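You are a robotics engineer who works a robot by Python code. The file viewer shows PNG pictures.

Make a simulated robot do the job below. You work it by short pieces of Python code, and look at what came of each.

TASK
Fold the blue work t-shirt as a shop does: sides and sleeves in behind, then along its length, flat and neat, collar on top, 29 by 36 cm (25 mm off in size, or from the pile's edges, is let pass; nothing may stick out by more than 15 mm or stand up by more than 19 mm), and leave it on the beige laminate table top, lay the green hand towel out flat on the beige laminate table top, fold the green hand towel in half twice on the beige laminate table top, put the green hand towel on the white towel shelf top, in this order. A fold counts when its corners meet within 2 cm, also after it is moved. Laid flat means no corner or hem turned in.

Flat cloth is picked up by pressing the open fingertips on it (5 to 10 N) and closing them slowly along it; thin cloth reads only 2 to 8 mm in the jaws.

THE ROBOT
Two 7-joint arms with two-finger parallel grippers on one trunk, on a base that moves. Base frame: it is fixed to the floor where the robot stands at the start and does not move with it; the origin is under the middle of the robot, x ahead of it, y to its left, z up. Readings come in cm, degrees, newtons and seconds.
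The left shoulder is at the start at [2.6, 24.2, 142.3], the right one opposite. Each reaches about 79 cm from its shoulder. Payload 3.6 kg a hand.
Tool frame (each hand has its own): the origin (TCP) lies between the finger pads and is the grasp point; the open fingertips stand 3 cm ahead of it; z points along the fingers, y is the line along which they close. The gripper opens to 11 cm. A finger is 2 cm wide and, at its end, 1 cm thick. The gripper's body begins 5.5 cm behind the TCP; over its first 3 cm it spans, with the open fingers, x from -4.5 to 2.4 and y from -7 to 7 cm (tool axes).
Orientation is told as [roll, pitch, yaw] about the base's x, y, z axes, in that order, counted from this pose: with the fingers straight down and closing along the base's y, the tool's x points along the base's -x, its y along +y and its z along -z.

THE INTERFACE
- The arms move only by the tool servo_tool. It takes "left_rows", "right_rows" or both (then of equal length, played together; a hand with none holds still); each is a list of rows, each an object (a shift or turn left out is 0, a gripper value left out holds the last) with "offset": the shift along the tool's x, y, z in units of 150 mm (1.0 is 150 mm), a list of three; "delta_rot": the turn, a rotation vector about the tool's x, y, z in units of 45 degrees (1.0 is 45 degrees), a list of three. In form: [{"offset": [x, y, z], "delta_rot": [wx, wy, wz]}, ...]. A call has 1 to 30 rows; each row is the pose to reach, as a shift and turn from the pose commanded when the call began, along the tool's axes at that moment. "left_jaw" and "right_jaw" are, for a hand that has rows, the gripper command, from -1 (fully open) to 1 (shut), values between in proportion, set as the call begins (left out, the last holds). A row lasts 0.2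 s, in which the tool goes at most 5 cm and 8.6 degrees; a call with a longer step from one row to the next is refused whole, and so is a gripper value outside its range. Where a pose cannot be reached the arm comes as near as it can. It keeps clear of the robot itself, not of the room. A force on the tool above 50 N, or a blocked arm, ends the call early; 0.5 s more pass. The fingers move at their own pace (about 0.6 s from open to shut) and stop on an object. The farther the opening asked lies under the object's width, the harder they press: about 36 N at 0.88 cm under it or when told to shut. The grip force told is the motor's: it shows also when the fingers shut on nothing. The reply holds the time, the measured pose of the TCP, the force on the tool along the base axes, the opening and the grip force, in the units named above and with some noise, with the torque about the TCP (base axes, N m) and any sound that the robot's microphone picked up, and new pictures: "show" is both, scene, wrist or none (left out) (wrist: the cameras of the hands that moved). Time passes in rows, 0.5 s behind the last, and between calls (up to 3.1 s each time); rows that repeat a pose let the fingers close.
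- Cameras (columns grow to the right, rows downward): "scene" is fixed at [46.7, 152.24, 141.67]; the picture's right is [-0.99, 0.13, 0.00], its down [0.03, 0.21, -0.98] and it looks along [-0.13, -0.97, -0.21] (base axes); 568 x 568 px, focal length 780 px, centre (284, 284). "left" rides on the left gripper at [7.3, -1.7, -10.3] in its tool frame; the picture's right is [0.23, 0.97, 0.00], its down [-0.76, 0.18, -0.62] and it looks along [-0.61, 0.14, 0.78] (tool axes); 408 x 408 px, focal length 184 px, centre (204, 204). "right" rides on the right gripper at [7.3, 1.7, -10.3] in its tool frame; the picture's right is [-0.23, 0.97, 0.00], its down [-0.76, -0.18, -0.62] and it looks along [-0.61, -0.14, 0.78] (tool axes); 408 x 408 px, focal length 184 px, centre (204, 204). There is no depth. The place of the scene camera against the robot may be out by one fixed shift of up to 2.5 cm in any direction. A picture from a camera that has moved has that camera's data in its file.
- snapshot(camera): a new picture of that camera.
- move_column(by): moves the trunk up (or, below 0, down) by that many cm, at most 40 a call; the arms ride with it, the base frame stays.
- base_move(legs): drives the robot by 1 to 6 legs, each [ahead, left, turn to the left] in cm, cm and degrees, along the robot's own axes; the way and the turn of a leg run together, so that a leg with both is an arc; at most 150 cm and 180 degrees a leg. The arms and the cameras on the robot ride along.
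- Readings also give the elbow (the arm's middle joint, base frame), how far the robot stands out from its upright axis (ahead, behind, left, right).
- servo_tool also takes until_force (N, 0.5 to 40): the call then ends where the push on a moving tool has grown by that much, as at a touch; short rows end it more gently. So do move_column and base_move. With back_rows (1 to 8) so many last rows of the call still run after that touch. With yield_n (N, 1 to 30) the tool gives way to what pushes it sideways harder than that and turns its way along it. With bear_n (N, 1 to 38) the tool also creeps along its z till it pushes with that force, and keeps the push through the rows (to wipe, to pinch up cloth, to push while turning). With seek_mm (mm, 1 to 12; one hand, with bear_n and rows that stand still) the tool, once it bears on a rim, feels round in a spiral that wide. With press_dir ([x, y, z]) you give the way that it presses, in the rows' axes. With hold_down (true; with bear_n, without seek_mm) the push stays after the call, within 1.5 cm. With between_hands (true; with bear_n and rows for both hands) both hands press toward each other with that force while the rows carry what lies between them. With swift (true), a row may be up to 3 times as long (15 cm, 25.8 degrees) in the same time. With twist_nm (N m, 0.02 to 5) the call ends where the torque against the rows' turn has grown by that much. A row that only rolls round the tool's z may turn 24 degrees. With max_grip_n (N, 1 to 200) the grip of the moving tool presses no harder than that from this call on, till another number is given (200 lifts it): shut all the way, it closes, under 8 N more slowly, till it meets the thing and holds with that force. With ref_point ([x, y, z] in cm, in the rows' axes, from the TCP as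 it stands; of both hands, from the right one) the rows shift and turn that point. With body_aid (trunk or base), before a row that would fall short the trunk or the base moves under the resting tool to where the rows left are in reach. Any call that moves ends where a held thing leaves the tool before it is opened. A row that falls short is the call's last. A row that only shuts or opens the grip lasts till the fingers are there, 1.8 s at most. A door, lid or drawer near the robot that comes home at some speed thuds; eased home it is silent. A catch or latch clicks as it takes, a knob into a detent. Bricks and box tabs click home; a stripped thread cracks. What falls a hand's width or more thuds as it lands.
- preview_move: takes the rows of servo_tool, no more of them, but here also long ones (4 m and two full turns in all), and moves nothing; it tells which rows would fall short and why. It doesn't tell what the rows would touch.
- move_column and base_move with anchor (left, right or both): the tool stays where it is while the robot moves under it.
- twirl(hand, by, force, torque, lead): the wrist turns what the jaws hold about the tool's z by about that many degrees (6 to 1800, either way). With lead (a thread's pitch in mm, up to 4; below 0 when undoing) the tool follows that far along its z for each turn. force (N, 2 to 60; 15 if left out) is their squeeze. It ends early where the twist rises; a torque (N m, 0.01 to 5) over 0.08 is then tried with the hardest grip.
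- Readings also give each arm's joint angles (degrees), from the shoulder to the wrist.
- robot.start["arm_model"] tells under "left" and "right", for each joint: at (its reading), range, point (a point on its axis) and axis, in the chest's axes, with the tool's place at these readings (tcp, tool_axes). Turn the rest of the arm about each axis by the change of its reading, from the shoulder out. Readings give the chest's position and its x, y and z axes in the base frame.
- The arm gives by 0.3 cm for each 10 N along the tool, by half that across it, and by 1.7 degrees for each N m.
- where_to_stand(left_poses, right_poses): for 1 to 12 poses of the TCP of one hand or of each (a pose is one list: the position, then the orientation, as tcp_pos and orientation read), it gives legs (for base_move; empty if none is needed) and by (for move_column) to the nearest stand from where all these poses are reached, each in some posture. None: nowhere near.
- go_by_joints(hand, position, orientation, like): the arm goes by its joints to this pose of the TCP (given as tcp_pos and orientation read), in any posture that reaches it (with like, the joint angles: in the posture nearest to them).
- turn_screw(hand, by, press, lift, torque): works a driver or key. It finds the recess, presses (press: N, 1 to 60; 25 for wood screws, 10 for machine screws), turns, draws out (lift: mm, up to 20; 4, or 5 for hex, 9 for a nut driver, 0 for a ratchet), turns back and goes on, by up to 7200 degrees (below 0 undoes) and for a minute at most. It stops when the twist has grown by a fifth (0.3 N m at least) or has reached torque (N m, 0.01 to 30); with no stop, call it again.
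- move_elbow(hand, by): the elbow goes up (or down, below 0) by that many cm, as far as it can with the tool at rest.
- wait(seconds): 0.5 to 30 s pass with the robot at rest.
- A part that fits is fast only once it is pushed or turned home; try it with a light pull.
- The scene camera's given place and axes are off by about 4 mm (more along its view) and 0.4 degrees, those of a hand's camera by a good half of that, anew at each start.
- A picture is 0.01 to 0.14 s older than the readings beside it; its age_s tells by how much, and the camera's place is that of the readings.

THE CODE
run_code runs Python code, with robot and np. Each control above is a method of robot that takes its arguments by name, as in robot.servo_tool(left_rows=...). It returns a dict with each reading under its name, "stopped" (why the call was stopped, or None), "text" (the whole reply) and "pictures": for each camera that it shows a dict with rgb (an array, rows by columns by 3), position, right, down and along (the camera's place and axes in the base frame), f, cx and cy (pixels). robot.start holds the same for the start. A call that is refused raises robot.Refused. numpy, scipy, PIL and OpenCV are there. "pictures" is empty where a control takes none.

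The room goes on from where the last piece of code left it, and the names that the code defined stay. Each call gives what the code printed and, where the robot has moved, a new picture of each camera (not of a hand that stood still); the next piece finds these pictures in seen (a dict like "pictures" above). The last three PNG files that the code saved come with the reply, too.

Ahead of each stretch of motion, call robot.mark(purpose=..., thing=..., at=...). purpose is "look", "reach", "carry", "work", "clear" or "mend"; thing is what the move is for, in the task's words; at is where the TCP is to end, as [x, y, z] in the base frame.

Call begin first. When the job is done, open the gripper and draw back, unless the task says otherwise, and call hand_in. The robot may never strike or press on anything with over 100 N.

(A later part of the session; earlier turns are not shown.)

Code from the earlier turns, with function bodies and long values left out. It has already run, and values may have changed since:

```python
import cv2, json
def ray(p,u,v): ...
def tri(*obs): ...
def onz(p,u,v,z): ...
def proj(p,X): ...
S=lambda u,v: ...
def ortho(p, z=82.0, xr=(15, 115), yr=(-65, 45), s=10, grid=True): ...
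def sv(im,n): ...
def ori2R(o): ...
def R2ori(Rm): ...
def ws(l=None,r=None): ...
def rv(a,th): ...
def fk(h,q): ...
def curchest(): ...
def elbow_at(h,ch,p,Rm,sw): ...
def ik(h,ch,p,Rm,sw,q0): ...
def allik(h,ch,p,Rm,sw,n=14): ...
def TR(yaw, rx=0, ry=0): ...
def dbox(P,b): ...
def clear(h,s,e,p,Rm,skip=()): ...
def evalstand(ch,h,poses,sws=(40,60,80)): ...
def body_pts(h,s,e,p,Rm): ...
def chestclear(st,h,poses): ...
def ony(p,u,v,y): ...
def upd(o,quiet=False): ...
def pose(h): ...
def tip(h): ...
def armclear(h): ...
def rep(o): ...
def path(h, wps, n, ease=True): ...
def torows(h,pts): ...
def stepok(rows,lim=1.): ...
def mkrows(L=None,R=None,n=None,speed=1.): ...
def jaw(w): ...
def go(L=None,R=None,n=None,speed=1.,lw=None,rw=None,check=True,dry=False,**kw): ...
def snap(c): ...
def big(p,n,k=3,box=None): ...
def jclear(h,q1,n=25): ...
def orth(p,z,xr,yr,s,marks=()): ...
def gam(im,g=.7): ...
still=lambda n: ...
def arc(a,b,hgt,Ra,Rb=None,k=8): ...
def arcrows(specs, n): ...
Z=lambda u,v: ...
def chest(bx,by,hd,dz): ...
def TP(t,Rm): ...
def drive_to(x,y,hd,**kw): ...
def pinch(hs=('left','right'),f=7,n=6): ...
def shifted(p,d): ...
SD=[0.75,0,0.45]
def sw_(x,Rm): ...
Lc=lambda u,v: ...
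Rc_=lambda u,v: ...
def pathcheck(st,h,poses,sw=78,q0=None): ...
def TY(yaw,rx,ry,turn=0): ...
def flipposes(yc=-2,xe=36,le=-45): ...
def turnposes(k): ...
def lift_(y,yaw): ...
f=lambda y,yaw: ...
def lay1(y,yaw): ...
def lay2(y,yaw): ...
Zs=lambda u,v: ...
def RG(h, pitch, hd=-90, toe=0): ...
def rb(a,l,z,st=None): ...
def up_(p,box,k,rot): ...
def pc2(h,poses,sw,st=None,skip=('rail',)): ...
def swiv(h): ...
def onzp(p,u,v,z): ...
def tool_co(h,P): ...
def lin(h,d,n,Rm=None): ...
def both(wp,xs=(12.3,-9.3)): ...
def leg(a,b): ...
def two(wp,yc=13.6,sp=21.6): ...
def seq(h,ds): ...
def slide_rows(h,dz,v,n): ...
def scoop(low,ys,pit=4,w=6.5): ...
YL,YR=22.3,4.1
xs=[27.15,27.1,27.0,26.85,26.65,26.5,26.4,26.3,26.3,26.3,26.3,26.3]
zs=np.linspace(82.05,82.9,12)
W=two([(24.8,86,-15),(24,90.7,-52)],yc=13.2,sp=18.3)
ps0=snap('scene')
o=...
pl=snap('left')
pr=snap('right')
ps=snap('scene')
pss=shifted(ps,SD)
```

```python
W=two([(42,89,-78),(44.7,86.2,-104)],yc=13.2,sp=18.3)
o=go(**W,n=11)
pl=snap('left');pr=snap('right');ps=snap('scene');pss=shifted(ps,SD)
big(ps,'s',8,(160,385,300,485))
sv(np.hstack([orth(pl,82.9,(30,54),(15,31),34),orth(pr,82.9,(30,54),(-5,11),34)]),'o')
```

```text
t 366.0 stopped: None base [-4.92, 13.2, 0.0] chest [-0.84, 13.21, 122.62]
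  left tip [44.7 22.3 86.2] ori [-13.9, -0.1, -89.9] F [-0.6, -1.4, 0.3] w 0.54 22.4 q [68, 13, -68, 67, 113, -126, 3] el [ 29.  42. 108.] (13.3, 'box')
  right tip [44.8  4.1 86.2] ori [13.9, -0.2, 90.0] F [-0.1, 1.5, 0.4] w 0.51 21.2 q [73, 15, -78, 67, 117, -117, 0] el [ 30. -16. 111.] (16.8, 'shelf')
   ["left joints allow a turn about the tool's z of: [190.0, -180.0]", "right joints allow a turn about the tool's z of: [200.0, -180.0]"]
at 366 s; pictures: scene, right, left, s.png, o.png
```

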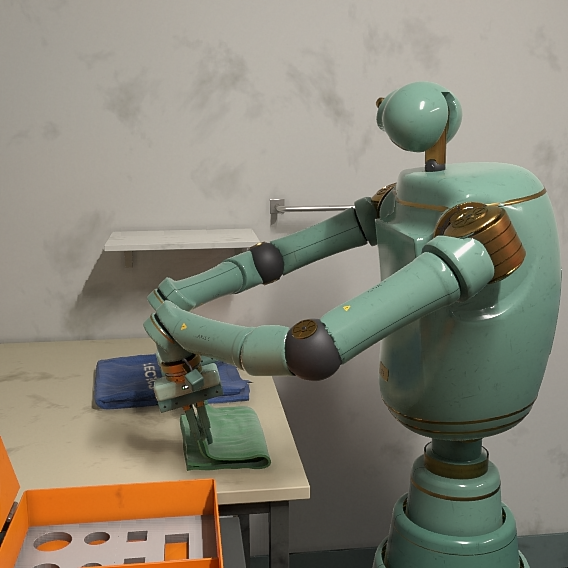

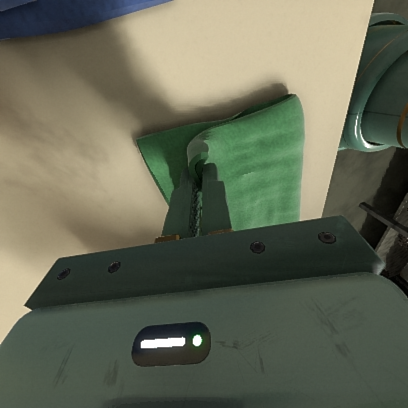

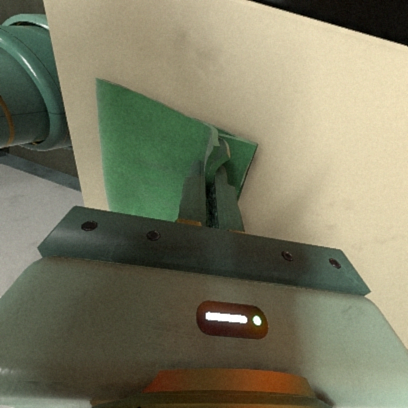

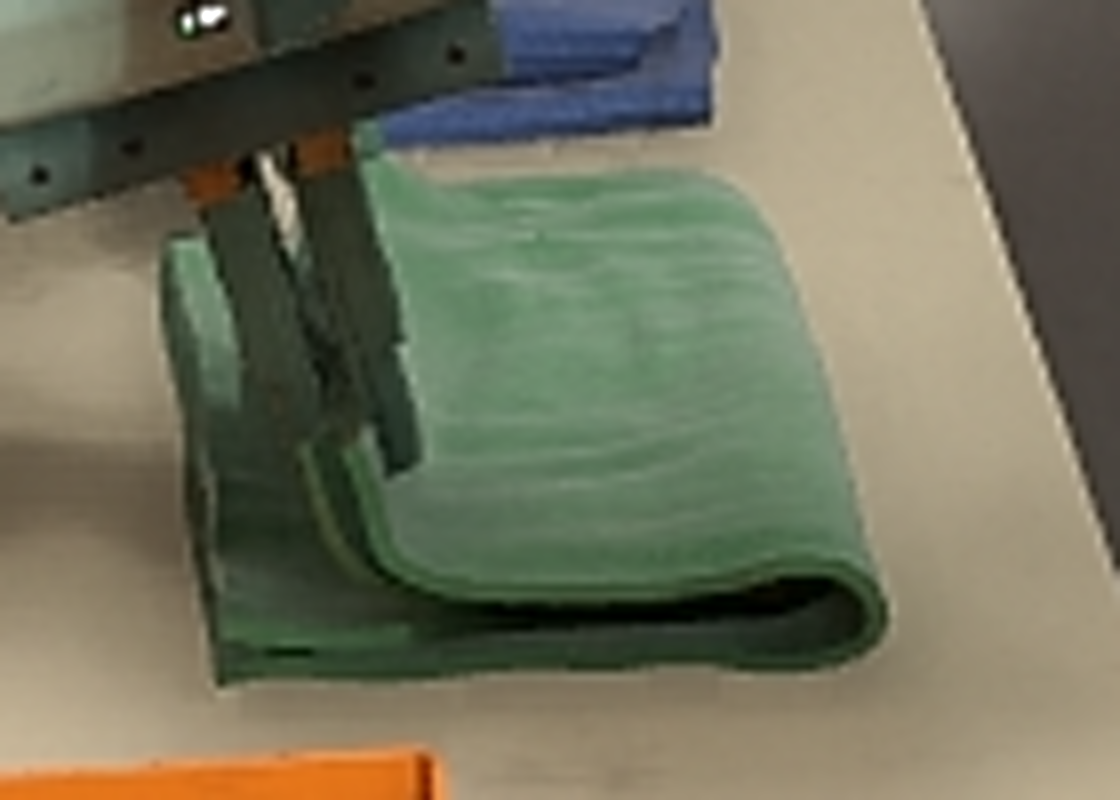

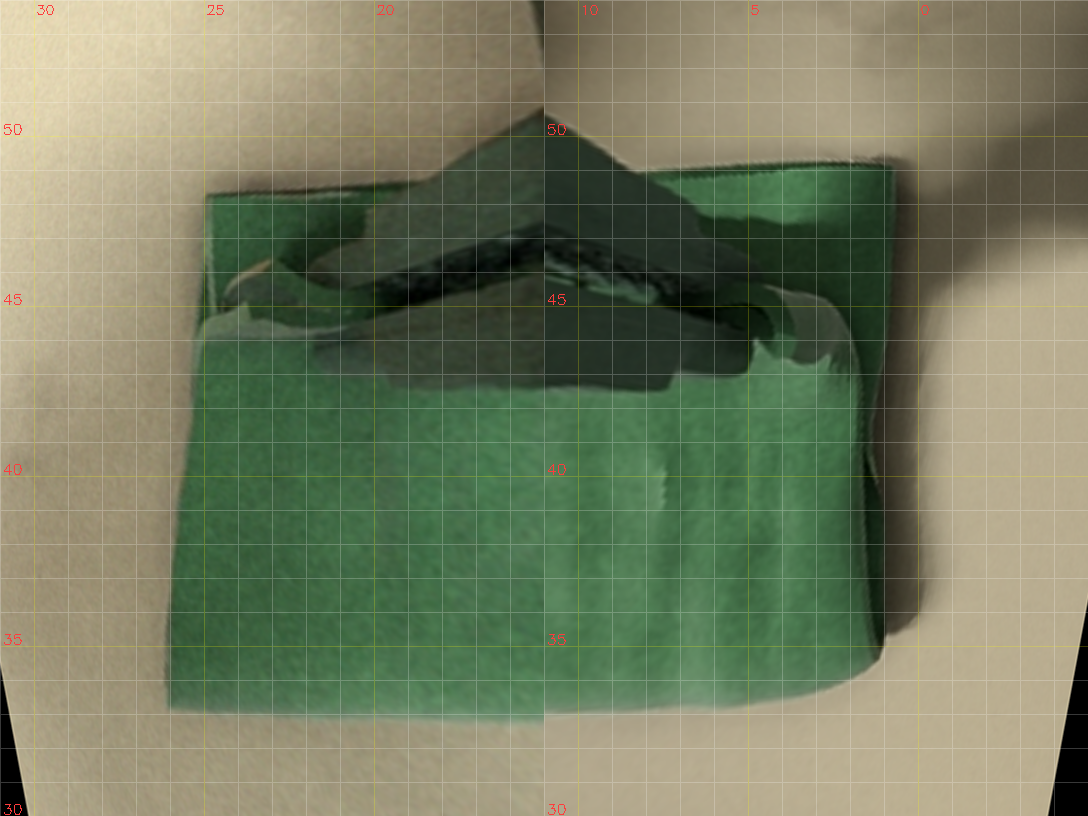

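```python
o=go(L=[([45.7,21.9,84.8],RG('left',-108,0))],R=[([46.5,4.05,84.8],RG('right',-108,0))],n=4)
pl=snap('left');pr=snap('right');ps=snap('scene');pss=shifted(ps,SD)
big(ps,'s',8,(160,385,300,485))
sv(np.hstack([orth(pl,82.9,(30,54),(15,31),34),orth(pr,82.9,(30,54),(-5,11),34)]),'o')
```

```text
t 367.3 stopped: None base [-4.92, 13.2, 0.0] chest [-0.83, 13.2, 122.62]
  left tip [45.7 21.9 84.8] ori [-17.9, 0.2, -89.9] F [-0.7, -0.7, 0.8] w 0.54 22.9 q [68, 7, -67, 54, 113, -126, -4] el [ 29.  39. 109.] (12.0, 'box')
  right tip [46.5  4.  84.9] ori [17.9, 0.3, 89.9] F [-0.2, 0.6, 0.7] w 0.54 21.3 q [73, 9, -77, 52, 118, -119, -8] el [ 30. -13. 111.] (20.4, 'shelf')
   ["left joints allow a turn about the tool's z of: [170.0, -200.0]", "right joints allow a turn about the tool's z of: [200.0, -170.0]"]
at 367 s; pictures: scene, right, left, s.png, o.png
```

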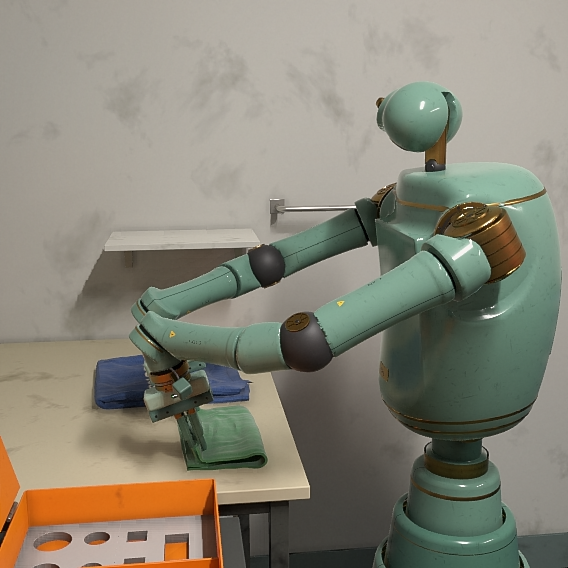

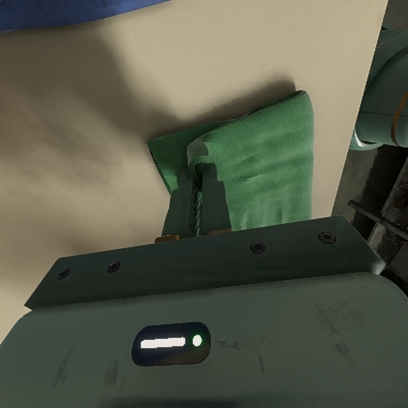

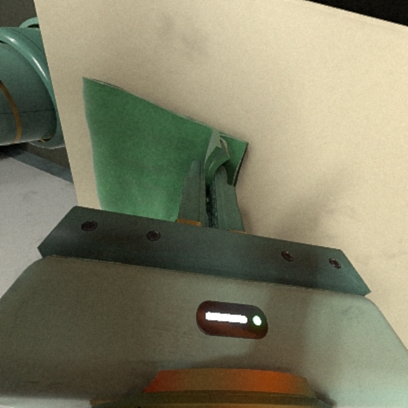

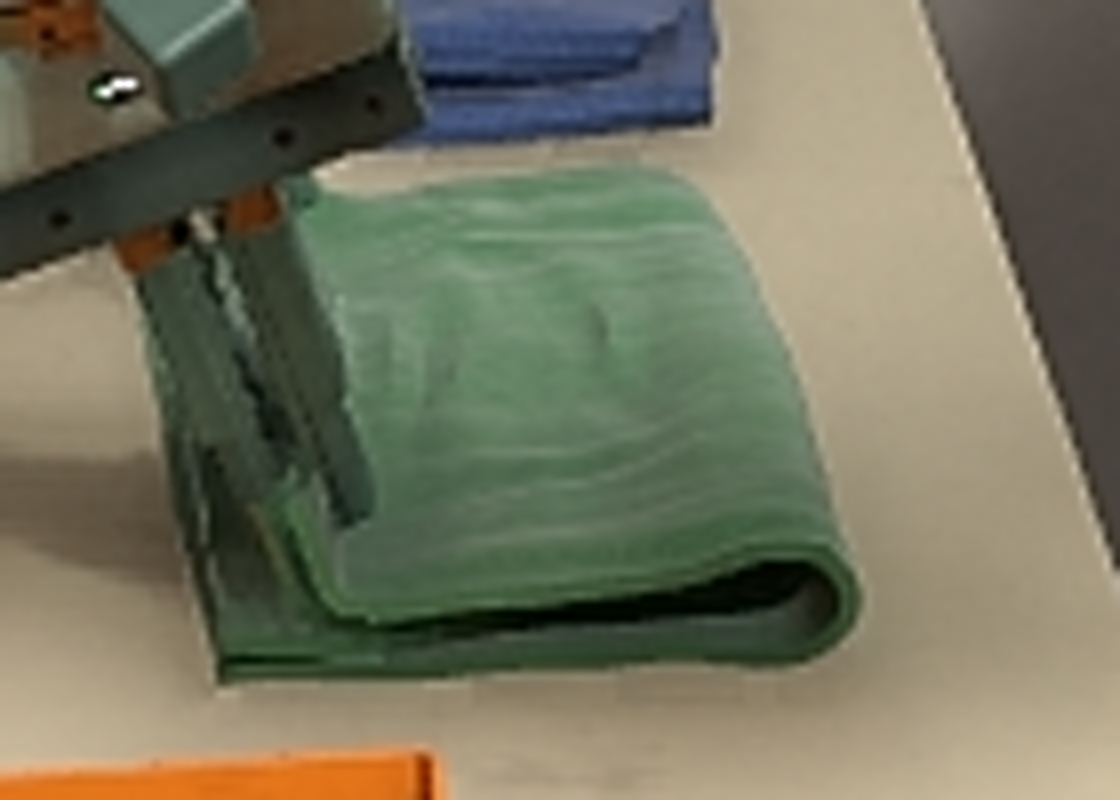

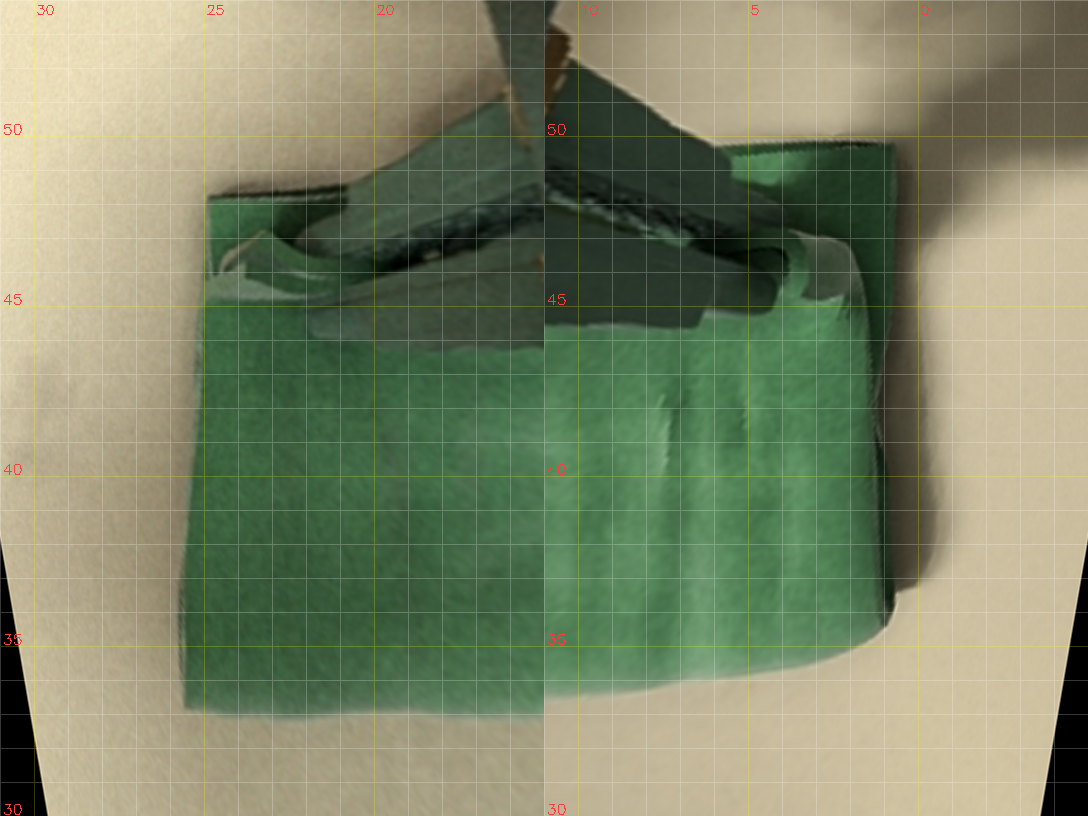

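```python
robot.mark(purpose='clear',thing='green hand towel',at=[40,22,97])
o=go(L=[([46.1,21.9,86.2],RG('left',-107,0)),([45.5,21.9,89.5],RG('left',-100,0)),([41,22,94.5],RG('left',-84,0))],R=[([46.9,4.05,86.2],RG('right',-107,0)),([46,4.05,89.5],RG('right',-100,0)),([41,4,94.5],RG('right',-84,0))],n=8,lw=6.5,rw=6.5,max_grip_n=200)
pl=snap('left');pr=snap('right');ps=snap('scene');pss=shifted(ps,SD)
big(ps,'s',8,(160,385,300,485))
sv(np.hstack([orth(pl,83.5,(30,54),(13,31),32),orth(pr,83.5,(30,54),(-5,13),32)]),'o')
```

```text
t 369.5 stopped: None base [-4.91, 13.2, 0.0] chest [-0.82, 13.19, 122.65]
  left tip [41.1 22.1 94.4] ori [5.7, -0.4, -90.1] F [-0.3, -0.5, 0.3] w 6.53 0.0 q [71, 26, -70, 105, 109, -126, 26] el [ 28.  48. 111.] (20.9, 'box')
  right tip [41.   3.9 94.5] ori [-6.0, -0.2, 90.0] F [0.4, -0.1, 0.4] w 6.48 0.2 q [79, 29, -80, 106, 108, -115, 23] el [ 29. -23. 114.] (10.1, 'shelf')
   ["left joints allow a turn about the tool's z of: [210.0, -150.0]", "right joints allow a turn about the tool's z of: [160.0, -210.0]"]
at 370 s; pictures: scene, right, left, s.png, o.png
```

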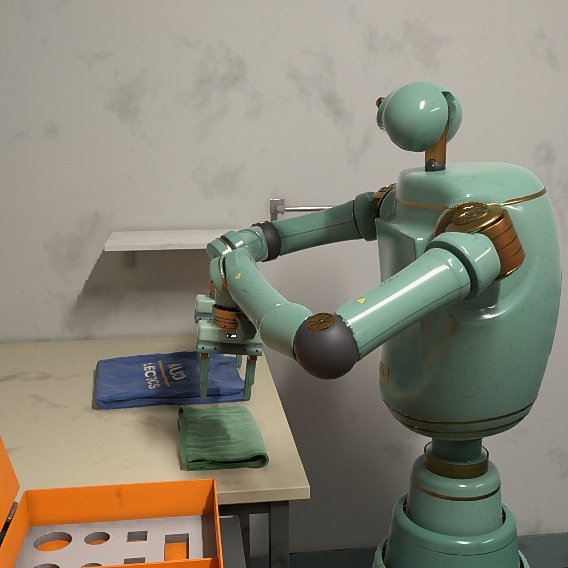

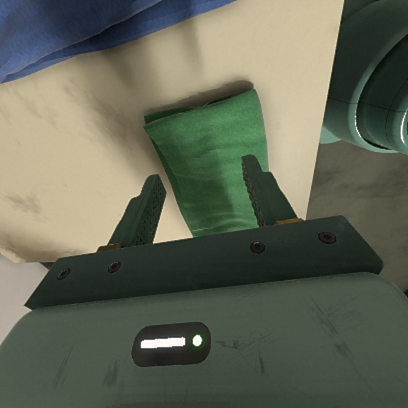

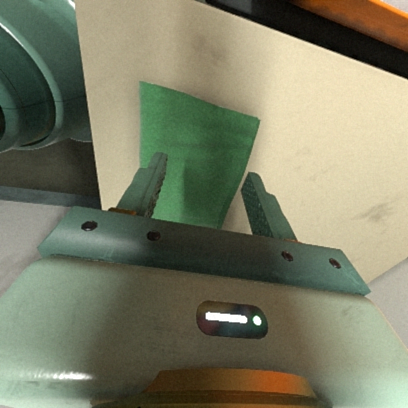

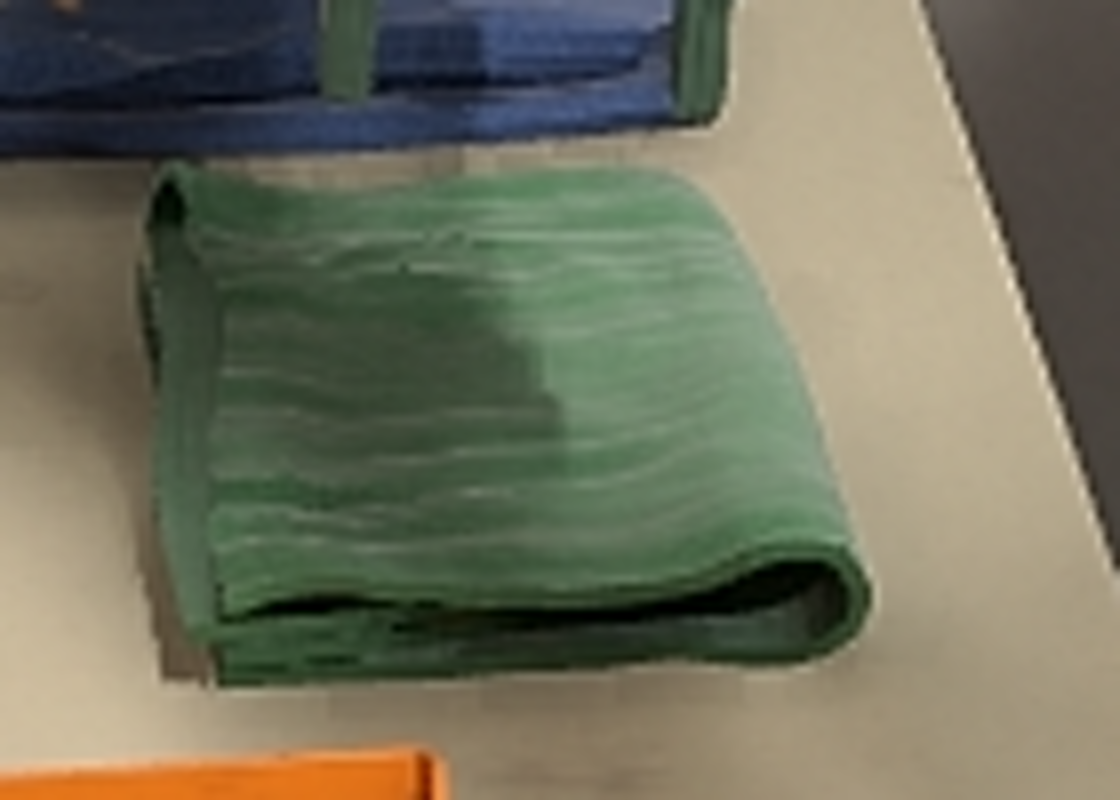

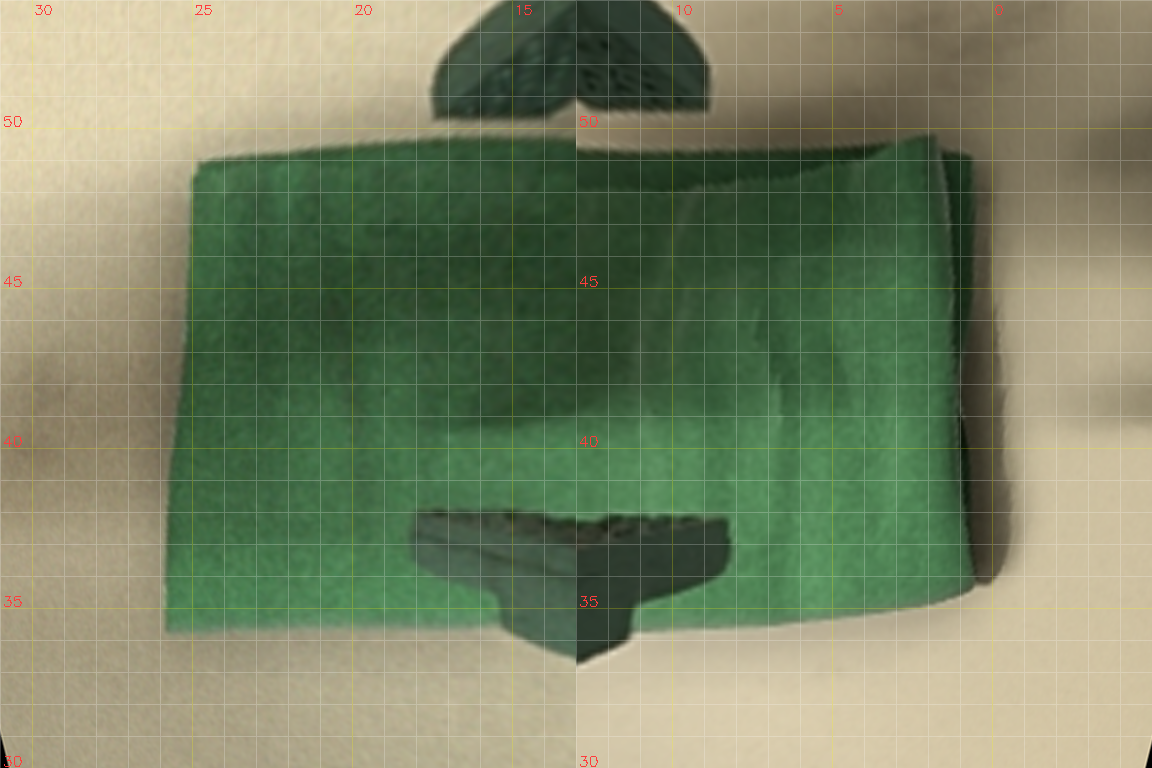

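```python
print('top tube',tri((pss,181.3,408.5),(pr,145,127.5)),'bottom tube',tri((pss,178.1,417.5),(pr,144,116.5)))
sv(up_(pr,(130,95,200,150),12,0),'r')
for st in [(1,-2,-55,-19.6),(2,-4,-45,-19.6),(2,-8,-45,-19.6),(2,0,-60,-19.6),(3,-8,-35,-19.6),(2,-2,-65,-19.6)]:
    print(st)
    for h,x in(('left',53.2),('right',35.2)):
        P=[TP([x,y,z],RG(h,p)) for y,z,p in[(-40,130,-45),(-54,126,-45),(-46,114.3,-30),(-36,117,-30)]]
        print('  ',h,pc2(h,P,75,st,skip=('table','shelf')),chestclear(st,h,P))
```

```text
top tube (array([48.8,  1.7, 84.8]), [0.14, 0.14]) bottom tube (array([49.5,  0.8, 82.5]), [0.09, 0.09])
(1, -2, -55, -19.6)
   left [(48, 'j5:27', 'w22', [51, 4, 139]), (57, 'j5:28', 'w8', [47, -11, 135]), (44, 'j3:33', 'w19', [55, 2, 129]), (38, 'j3:16', 'l29', [54, 12, 132])] 27.4
   right [(55, 'j6:0', 'r19', [9, -34, 137]), (57, 'j2:14', 'w8', [7, -39, 135]), (51, 'j2:11', 'r8', [9, -40, 128]), (51, 'j2:0', 'r13', [12, -34, 130])] 12.3
(2, -4, -45, -19.6)
   left [(50, 'j5:26', 'w22', [50, 3, 139]), (59, 'j5:24', 'w8', [44, -12, 134]), (46, 'j3:39', 'w19', [53, 2, 129]), (40, 'j3:30', 'w29', [53, 12, 131])] 27.3
   right [(51, 'j6:0', 'r15', [12, -40, 138]), (51, 'j6:19', 'w8', [8, -47, 136]), (46, 'j6:0', 'r5', [13, -45, 129]), (47, 'j6:0', 'r10', [17, -39, 130])] 12.9
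(2, -8, -45, -19.6)
   left [(47, 'j5:25', 'w22', [50, 4, 139]), (56, 'j5:29', 'w8', [48, -11, 135]), (43, 'j3:36', 'w19', [54, 2, 129]), (37, 'j3:24', 'w29', [53, 12, 132])] 25.6
   right [(52, 'j5:0', 'r13', [13, -42, 138]), (50, 'j6:10', 'w6', [9, -50, 137]), (46, 'j6:0', 'r5', [15, -47, 129]), (48, 'j6:0', 'r9', [18, -40, 130])] 10.1
(2, 0, -60, -19.6)
   left [(47, 'j1:23', 'w22', [53, 4, 139]), (56, 'j5:31', 'w8', [49, -11, 135]), (43, 'j3:30', 'w19', [56, 2, 129]), (36, 'j3:7', 'l28', [56, 12, 132])] 26.7
   right [(56, 'j2:2', 'r21', [8, -31, 137]), (58, 'j2:7', 'w8', [7, -35, 134]), (52, 'j2:8', 'r10', [8, -37, 128]), (51, 'j2:0', 'r15', [11, -33, 129])] 11.9
(3, -8, -35, -19.6)
   left [(51, 'j5:24', 'w22', [49, 3, 138]), (59, 'j2:18', 'w8', [42, -13, 134]), (47, 'j3:41', 'w19', [52, 2, 129]), (40, 'j3:36', 'w29', [52, 12, 131])] 26.9
   right [(47, 'j5:0', 'w10', [17, -46, 139]), (46, 'j6:0', 'w2', [11, -54, 137]), (41, 'j6:0', 'r4', [18, -50, 130]), (44, 'j5:0', 'r8', [22, -43, 131])] 11.4
(2, -2, -65, -19.6)
   left [(44, 'j1:7', 'w22', [53, 4, 139]), (52, 'j3:34', 'w8', [52, -10, 136]), (40, 'j3:19', 'w19', [57, 1, 130]), (33, 'j3:0', 'l29', [55, 12, 132])] 25.8
   right [(58, 'j2:0', 'r21', [8, -30, 137]), (59, 'j2:0', 'w8', [8, -33, 134]), (53, 'j2:0', 'r11', [8, -36, 128]), (53, 'j2:0', 'r16', [10, -32, 129])] 9.5
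at 370 s; pictures: r.png
```

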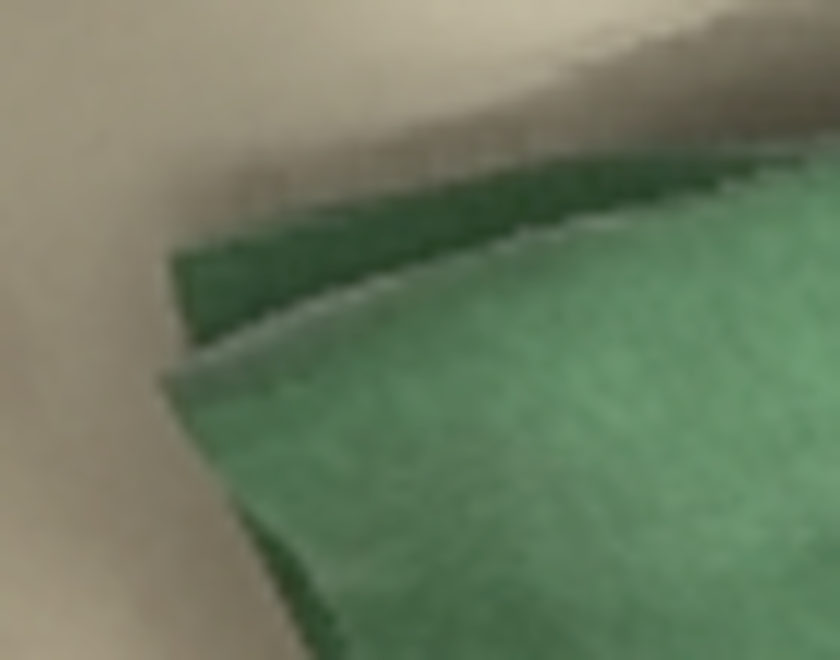

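```python
for toe in (20,35):
  for st in [(2,2,-50,-19.6),(2,-2,-50,-19.6),(2,2,-60,-19.6),(3,3,-42,-19.6)]:
    print(toe,st)
    for h,x in(('left',53.2),('right',35.6)):
        P=[TP([x,y,z],RG(h,p,-90,toe if h=='right' else 0)) for y,z,p in[(-36,130,-40),(-53,125,-40),(-46,114.3,-30),(-36,117,-30)]]
        print('  ',h,pc2(h,P,75,st,skip=('table','shelf')),chestclear(st,h,P))
```

```text
20 (2, 2, -50, -19.6)
   left [(48, 'j5:31', 'w27', [51, 9, 138]), (59, 'j5:26', 'w10', [44, -9, 133]), (49, 'j3:39', 'w19', [53, 2, 129]), (42, 'j3:32', 'l28', [55, 12, 131])] 29.2
   right [(47, 'j6:17', 'r17', [7, -37, 138]), (49, 'j2:38', 'w10', [2, -43, 136]), (43, 'j2:33', 'r7', [5, -43, 130]), (42, 'j6:14', 'r11', [9, -39, 131])] 13.1
20 (2, -2, -50, -19.6)
   left [(45, 'j1:26', 'w27', [51, 9, 139]), (56, 'j5:33', 'w10', [48, -8, 134]), (46, 'j3:37', 'w19', [54, 2, 129]), (39, 'j3:26', 'l29', [54, 12, 131])] 27.2
   right [(48, 'j6:6', 'r16', [9, -39, 138]), (48, 'j2:36', 'w9', [3, -46, 136]), (42, 'j2:29', 'r5', [7, -46, 130]), (42, 'j6:3', 'r9', [11, -41, 131])] 10.0
20 (2, 2, -60, -19.6)
   left [(44, 'j1:16', 'w27', [53, 9, 139]), (55, 'j5:37', 'w10', [50, -8, 134]), (45, 'j3:33', 'w19', [56, 2, 129]), (38, 'j3:14', 'l28', [56, 12, 132])] 27.6
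   right [(51, 'j2:12', 'r19', [5, -33, 138]), (53, 'j2:23', 'w10', [1, -39, 135]), (47, 'j2:21', 'r9', [3, -40, 129]), (45, 'j2:12', 'r13', [7, -36, 131])] 11.2
20 (3, 3, -42, -19.6)
   left [(51, 'j5:30', 'w27', [50, 9, 138]), ('far', 63), (53, 'j2:41', 'w19', [51, 2, 128]), (45, 'j3:39', 'l28', [54, 12, 131])] 31.0
   right [(44, 'j6:7', 'w16', [9, -40, 139]), (45, 'j1:44', 'w10', [2, -45, 136]), (39, 'j6:32', 'r6', [7, -46, 130]), (38, 'j6:1', 'r10', [12, -41, 132])] 13.8
35 (2, 2, -50, -19.6)
   left [(48, 'j5:31', 'w27', [51, 9, 138]), (59, 'j5:26', 'w10', [44, -9, 133]), (49, 'j3:39', 'w19', [53, 2, 129]), (42, 'j3:32', 'l28', [55, 12, 131])] 29.2
   right [(44, 'j2:31', 'w16', [4, -40, 139]), (47, 'j1:45', 'w10', [-2, -45, 136]), (39, 'j4:34', 'r6', [1, -46, 130]), (38, 'j4:30', 'r9', [6, -42, 132])] 12.0
35 (2, -2, -50, -19.6)
   left [(45, 'j1:26', 'w27', [51, 9, 139]), (56, 'j5:33', 'w10', [48, -8, 134]), (46, 'j3:37', 'w19', [54, 2, 129]), (39, 'j3:26', 'l29', [54, 12, 131])] 27.2
   right [(44, 'j2:26', 'w14', [6, -42, 139]), (45, 'j2:44', 'w8', [-1, -48, 136]), (38, 'j4:31', 'r5', [3, -49, 130]), (38, 'j2:25', 'r8', [8, -44, 132])] 9.0
35 (2, 2, -60, -19.6)
   left [(44, 'j1:16', 'w27', [53, 9, 139]), (55, 'j5:37', 'w10', [50, -8, 134]), (45, 'j3:33', 'w19', [56, 2, 129]), (38, 'j3:14', 'l28', [56, 12, 132])] 27.6
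   right [(47, 'j2:20', 'r18', [1, -36, 138]), (51, 'j2:31', 'w10', [-3, -41, 135]), (43, 'j2:30', 'r7', [-1, -42, 129]), (41, 'j2:20', 'r11', [3, -39, 131])] 11.0
35 (3, 3, -42, -19.6)
   left [(51, 'j5:30', 'w27', [50, 9, 138]), ('far', 63), (53, 'j2:41', 'w19', [51, 2, 128]), (45, 'j3:39', 'l28', [54, 12, 131])] 31.0
   right [(41, 'j6:32', 'w14', [5, -42, 139]), (43, 'j1:40', 'w9', [-2, -46, 136]), (35, 'j4:24', 'r6', [2, -48, 130]), (34, 'j4:20', 'r8', [8, -44, 132])] 12.1
at 370 s; pictures: none, as the robot has not moved
```

```python
robot.mark(purpose='reach',thing='green hand towel',at=[24,21.8,82.5])
o=go(L=[([41.5,21.5,83.7],RG('left',-88,0))],R=[([42,4.7,83.7],RG('right',-88,0))],n=7,lw=1.3,rw=1.3)
o=upd(robot.servo_tool(left_rows=still(7),right_rows=still(7),bear_n=6))
ps=snap('scene');big(ps,'s',8,(160,385,300,485))
```

```text
t 371.4 stopped: None base [-4.92, 13.2, 0.0] chest [-0.85, 13.2, 122.58]
  left tip [41.5 21.5 83.8] ori [2.0, 0.5, -90.0] F [-0.9, 0.5, 3.1] w 1.32 0.0 q [59, 21, -70, 92, 92, -117, 12] el [ 26.  46. 105.] (11.6, 'box')
  right tip [41.9  4.7 83.7] ori [-1.6, 0.0, 89.9] F [0.8, -0.8, 1.7] w 1.24 0.0 q [67, 23, -81, 91, 95, -105, 10] el [ 28. -21. 108.] (12.7, 'shelf')
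   ["left joints allow a turn about the tool's z of: [180.0, -160.0]", "right joints allow a turn about the tool's z of: [160.0, -180.0]"]
t 373.0 stopped: None base [-4.92, 13.2, 0.0] chest [-0.89, 13.21, 122.57]
  left tip [41.5 21.5 83.7] ori [2.1, 0.5, -90.0] F [-0.9, 0.9, 5.3] w 1.32 0.0 q [59, 21, -70, 92, 92, -116, 12] el [ 25.  46. 105.] (11.5, 'box')
  right tip [42.   4.7 83.4] ori [-1.6, 0.0, 89.9] F [-0.4, -0.9, 5.1] w 1.27 0.1 q [67, 23, -81, 91, 95, -105, 9] el [ 27. -21. 108.] (12.8, 'shelf')
   ["left joints allow a turn about the tool's z of: [180.0, -160.0]", "right joints allow a turn about the tool's z of: [160.0, -180.0]"]
at 373 s; pictures: scene, right, left, s.png
```

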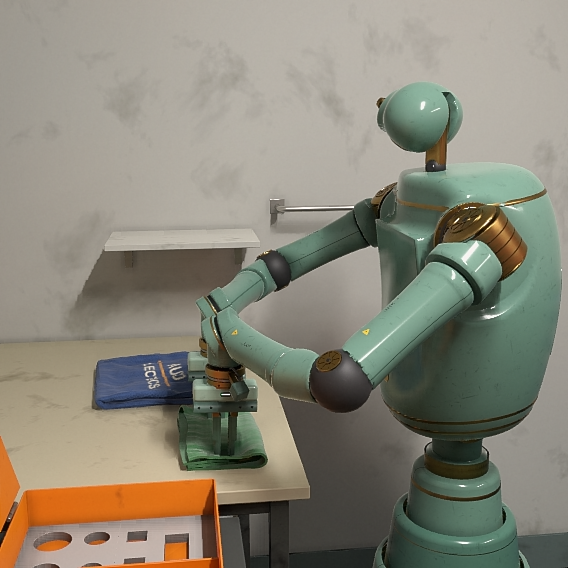

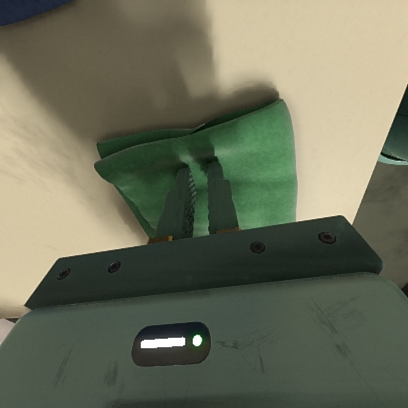

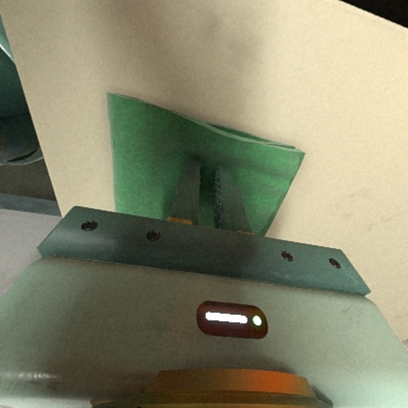

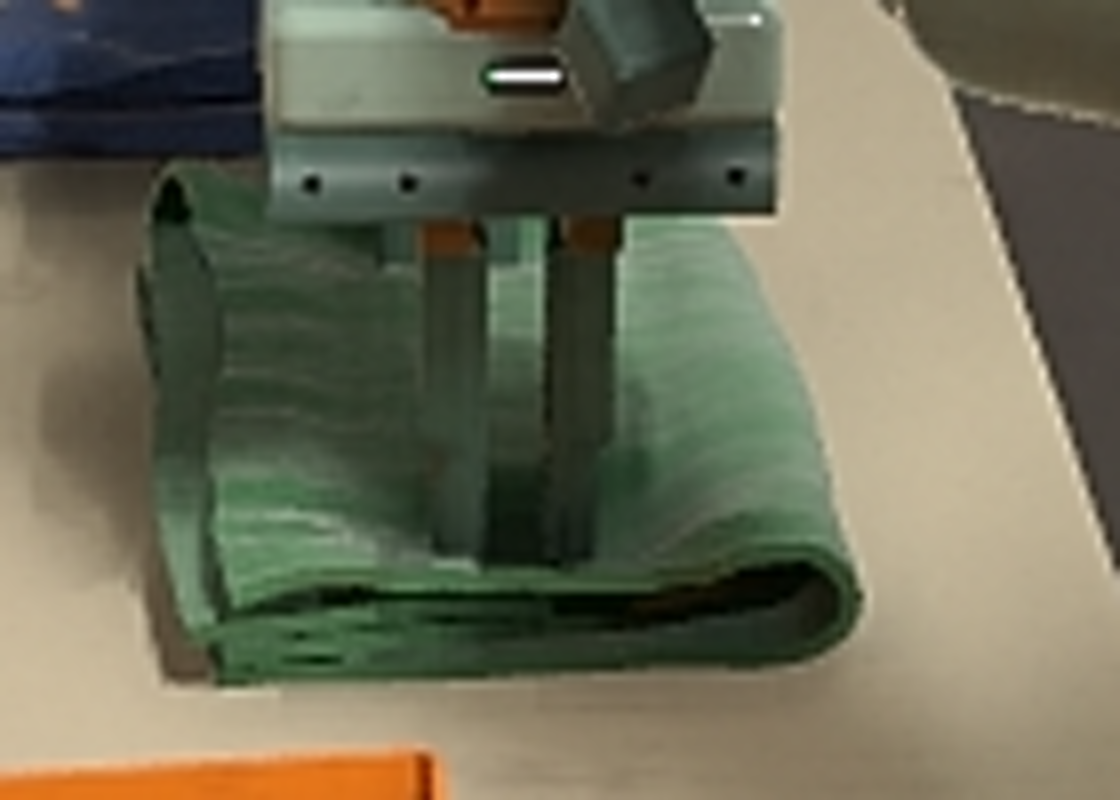

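```python
o=go(L=[(tip('left')+[-10.1,0,0],RG('left',-88,0))],R=[(tip('right')+[-10.7,0,0],RG('right',-88,0))],n=9,bear_n=5.5)
ps=snap('scene');big(ps,'s',8,(210,385,350,485))
```

```text
t 375.3 stopped: None base [-4.91, 13.2, 0.0] chest [-0.84, 13.21, 122.57]
  left tip [31.5 21.5 83.6] ori [2.4, -0.1, -90.0] F [1.3, 0.6, 6.3] w 1.3 0.1 q [55, 28, -77, 114, 92, -120, 30] el [ 23.  49. 104.] (14.7, 'box')
  right tip [31.4  4.7 83.3] ori [-2.5, 0.0, 90.0] F [2.6, 0.1, 6.5] w 1.24 0.0 q [64, 30, -88, 115, 91, -108, 30] el [ 26. -24. 107.] (10.0, 'shelf')
   ["left joints allow a turn about the tool's z of: [200.0, -140.0]", "right joints allow a turn about the tool's z of: [140.0, -200.0]"]
at 375 s; pictures: scene, right, left, s.png
```

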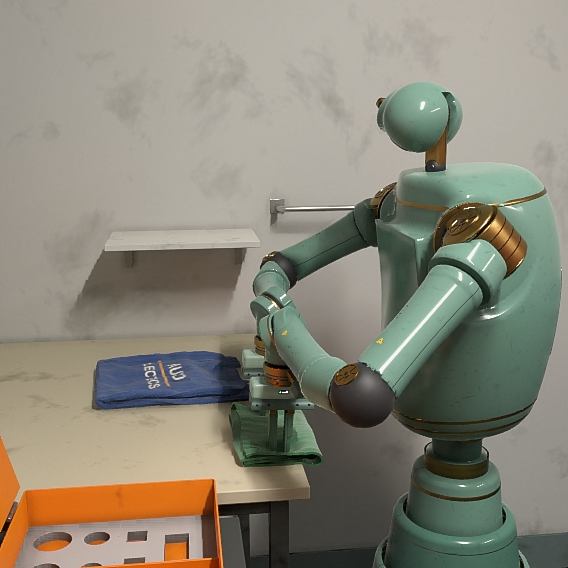

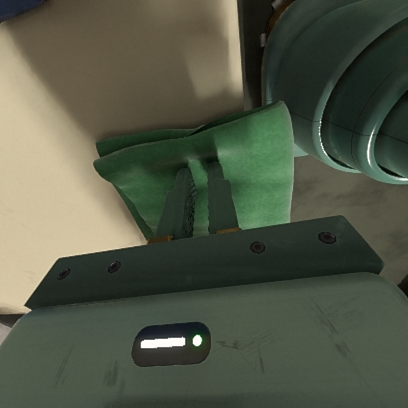

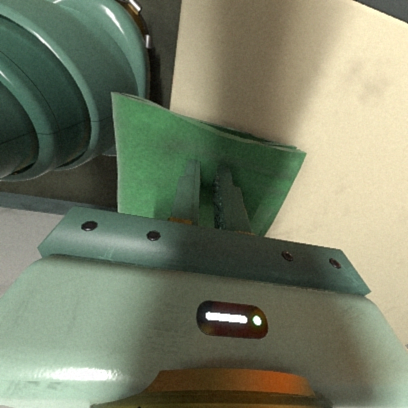

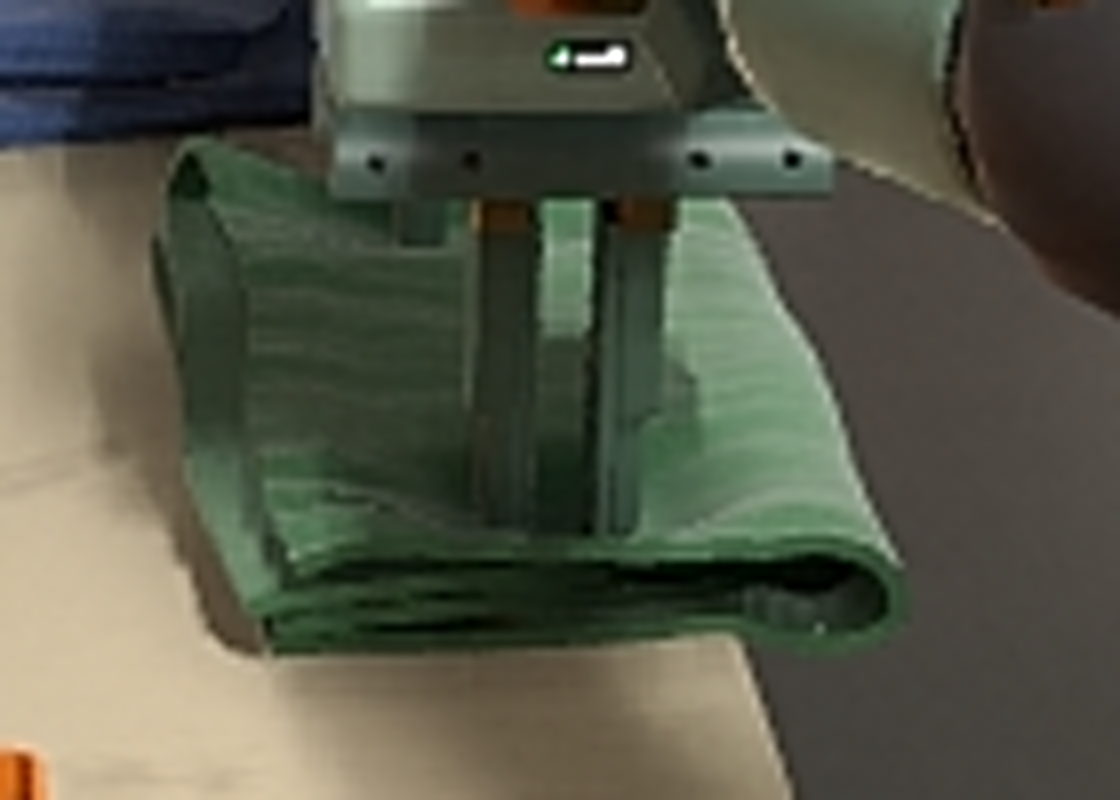

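```python
o=go(L=[(tip('left')+[0,0,2.5],RG('left',-88,0)),([32,22,89.5],RG('left',-78,0))],R=[(tip('right')+[0,0,2.5],RG('right',-88,0)),([32,4,89.5],RG('right',-78,0))],n=4)
o=drive_to(-19,13.2,0)
TOE=22
o=go(L=[([21,21.8,83],RG('left',-8,0))],R=[([21,2.3,83],RG('right',-8,0,TOE))],lw=6,rw=6)
pl=snap('left');pr=snap('right');ps=snap('scene');pss=shifted(ps,SD)
sv(np.hstack([up_(pl,(130,80,290,240),4,0),up_(pr,(120,60,280,220),4,0)]),'c');big(ps,'s',8,(210,385,350,485))
```

```text
t 376.6 stopped: None base [-4.92, 13.2, 0.0] chest [-0.81, 13.22, 122.56]
  left tip [31.9 22.1 89.4] ori [11.5, -0.2, -90.1] F [-0.2, -0.3, 0.2] w 1.32 0.0 q [62, 30, -79, 126, 94, -125, 41] el [ 25.  51. 107.] (18.9, 'box')
  right tip [31.9  4.1 89.2] ori [-11.6, 0.1, 90.3] F [0.1, 0.2, 0.3] w 1.27 0.2 q [72, 32, -89, 126, 92, -114, 41] el [ 27. -25. 111.] (8.4, 'shelf')
   ["left joints allow a turn about the tool's z of: [210.0, -130.0]", "right joints allow a turn about the tool's z of: [130.0, -210.0]"]
t 378.2 stopped: None base [-19.41, 13.62, -0.2] chest [-15.17, 13.18, 122.56]
  left tip [17.7 22.  89.3] ori [11.6, -0.3, -90.1] F [-0.6, -0.1, 0.3] w 1.32 0.2 q [62, 30, -79, 126, 94, -125, 41] el [ 11.  51. 107.] (26.9, 'box')
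  right tip [17.5  3.9 89.3] ori [-11.6, 0.1, 90.2] F [-0.1, 0.0, 0.4] w 1.27 0.1 q [72, 32, -89, 126, 92, -114, 41] el [ 12. -25. 111.] (15.4, 'shelf')
t 381.4 stopped: None base [-19.41, 13.61, -0.2] chest [-15.04, 13.17, 122.55]
  left tip [21.  21.8 83. ] ori [81.7, -0.1, -89.9] F [0.0, 0.0, 0.4] w 5.97 0.1 q [45, 24, -114, 105, -6, -124, 66] el [ 4. 48. 98.] (31.1, 'box')
  right tip [21.1  2.3 82.9] ori [-81.9, -0.2, 112.2] F [0.4, 0.4, 0.5] w 5.97 0.1 q [50, 41, -118, 110, -38, -88, 56] el [  3. -29. 103.] (15.9, 'rail')
   ["left joints allow a turn about the tool's z of: [290.0, -150.0]", "right joints allow a turn about the tool's z of: [140.0, -250.0]"]
at 381 s; pictures: scene, right, left, c.png, s.png
```

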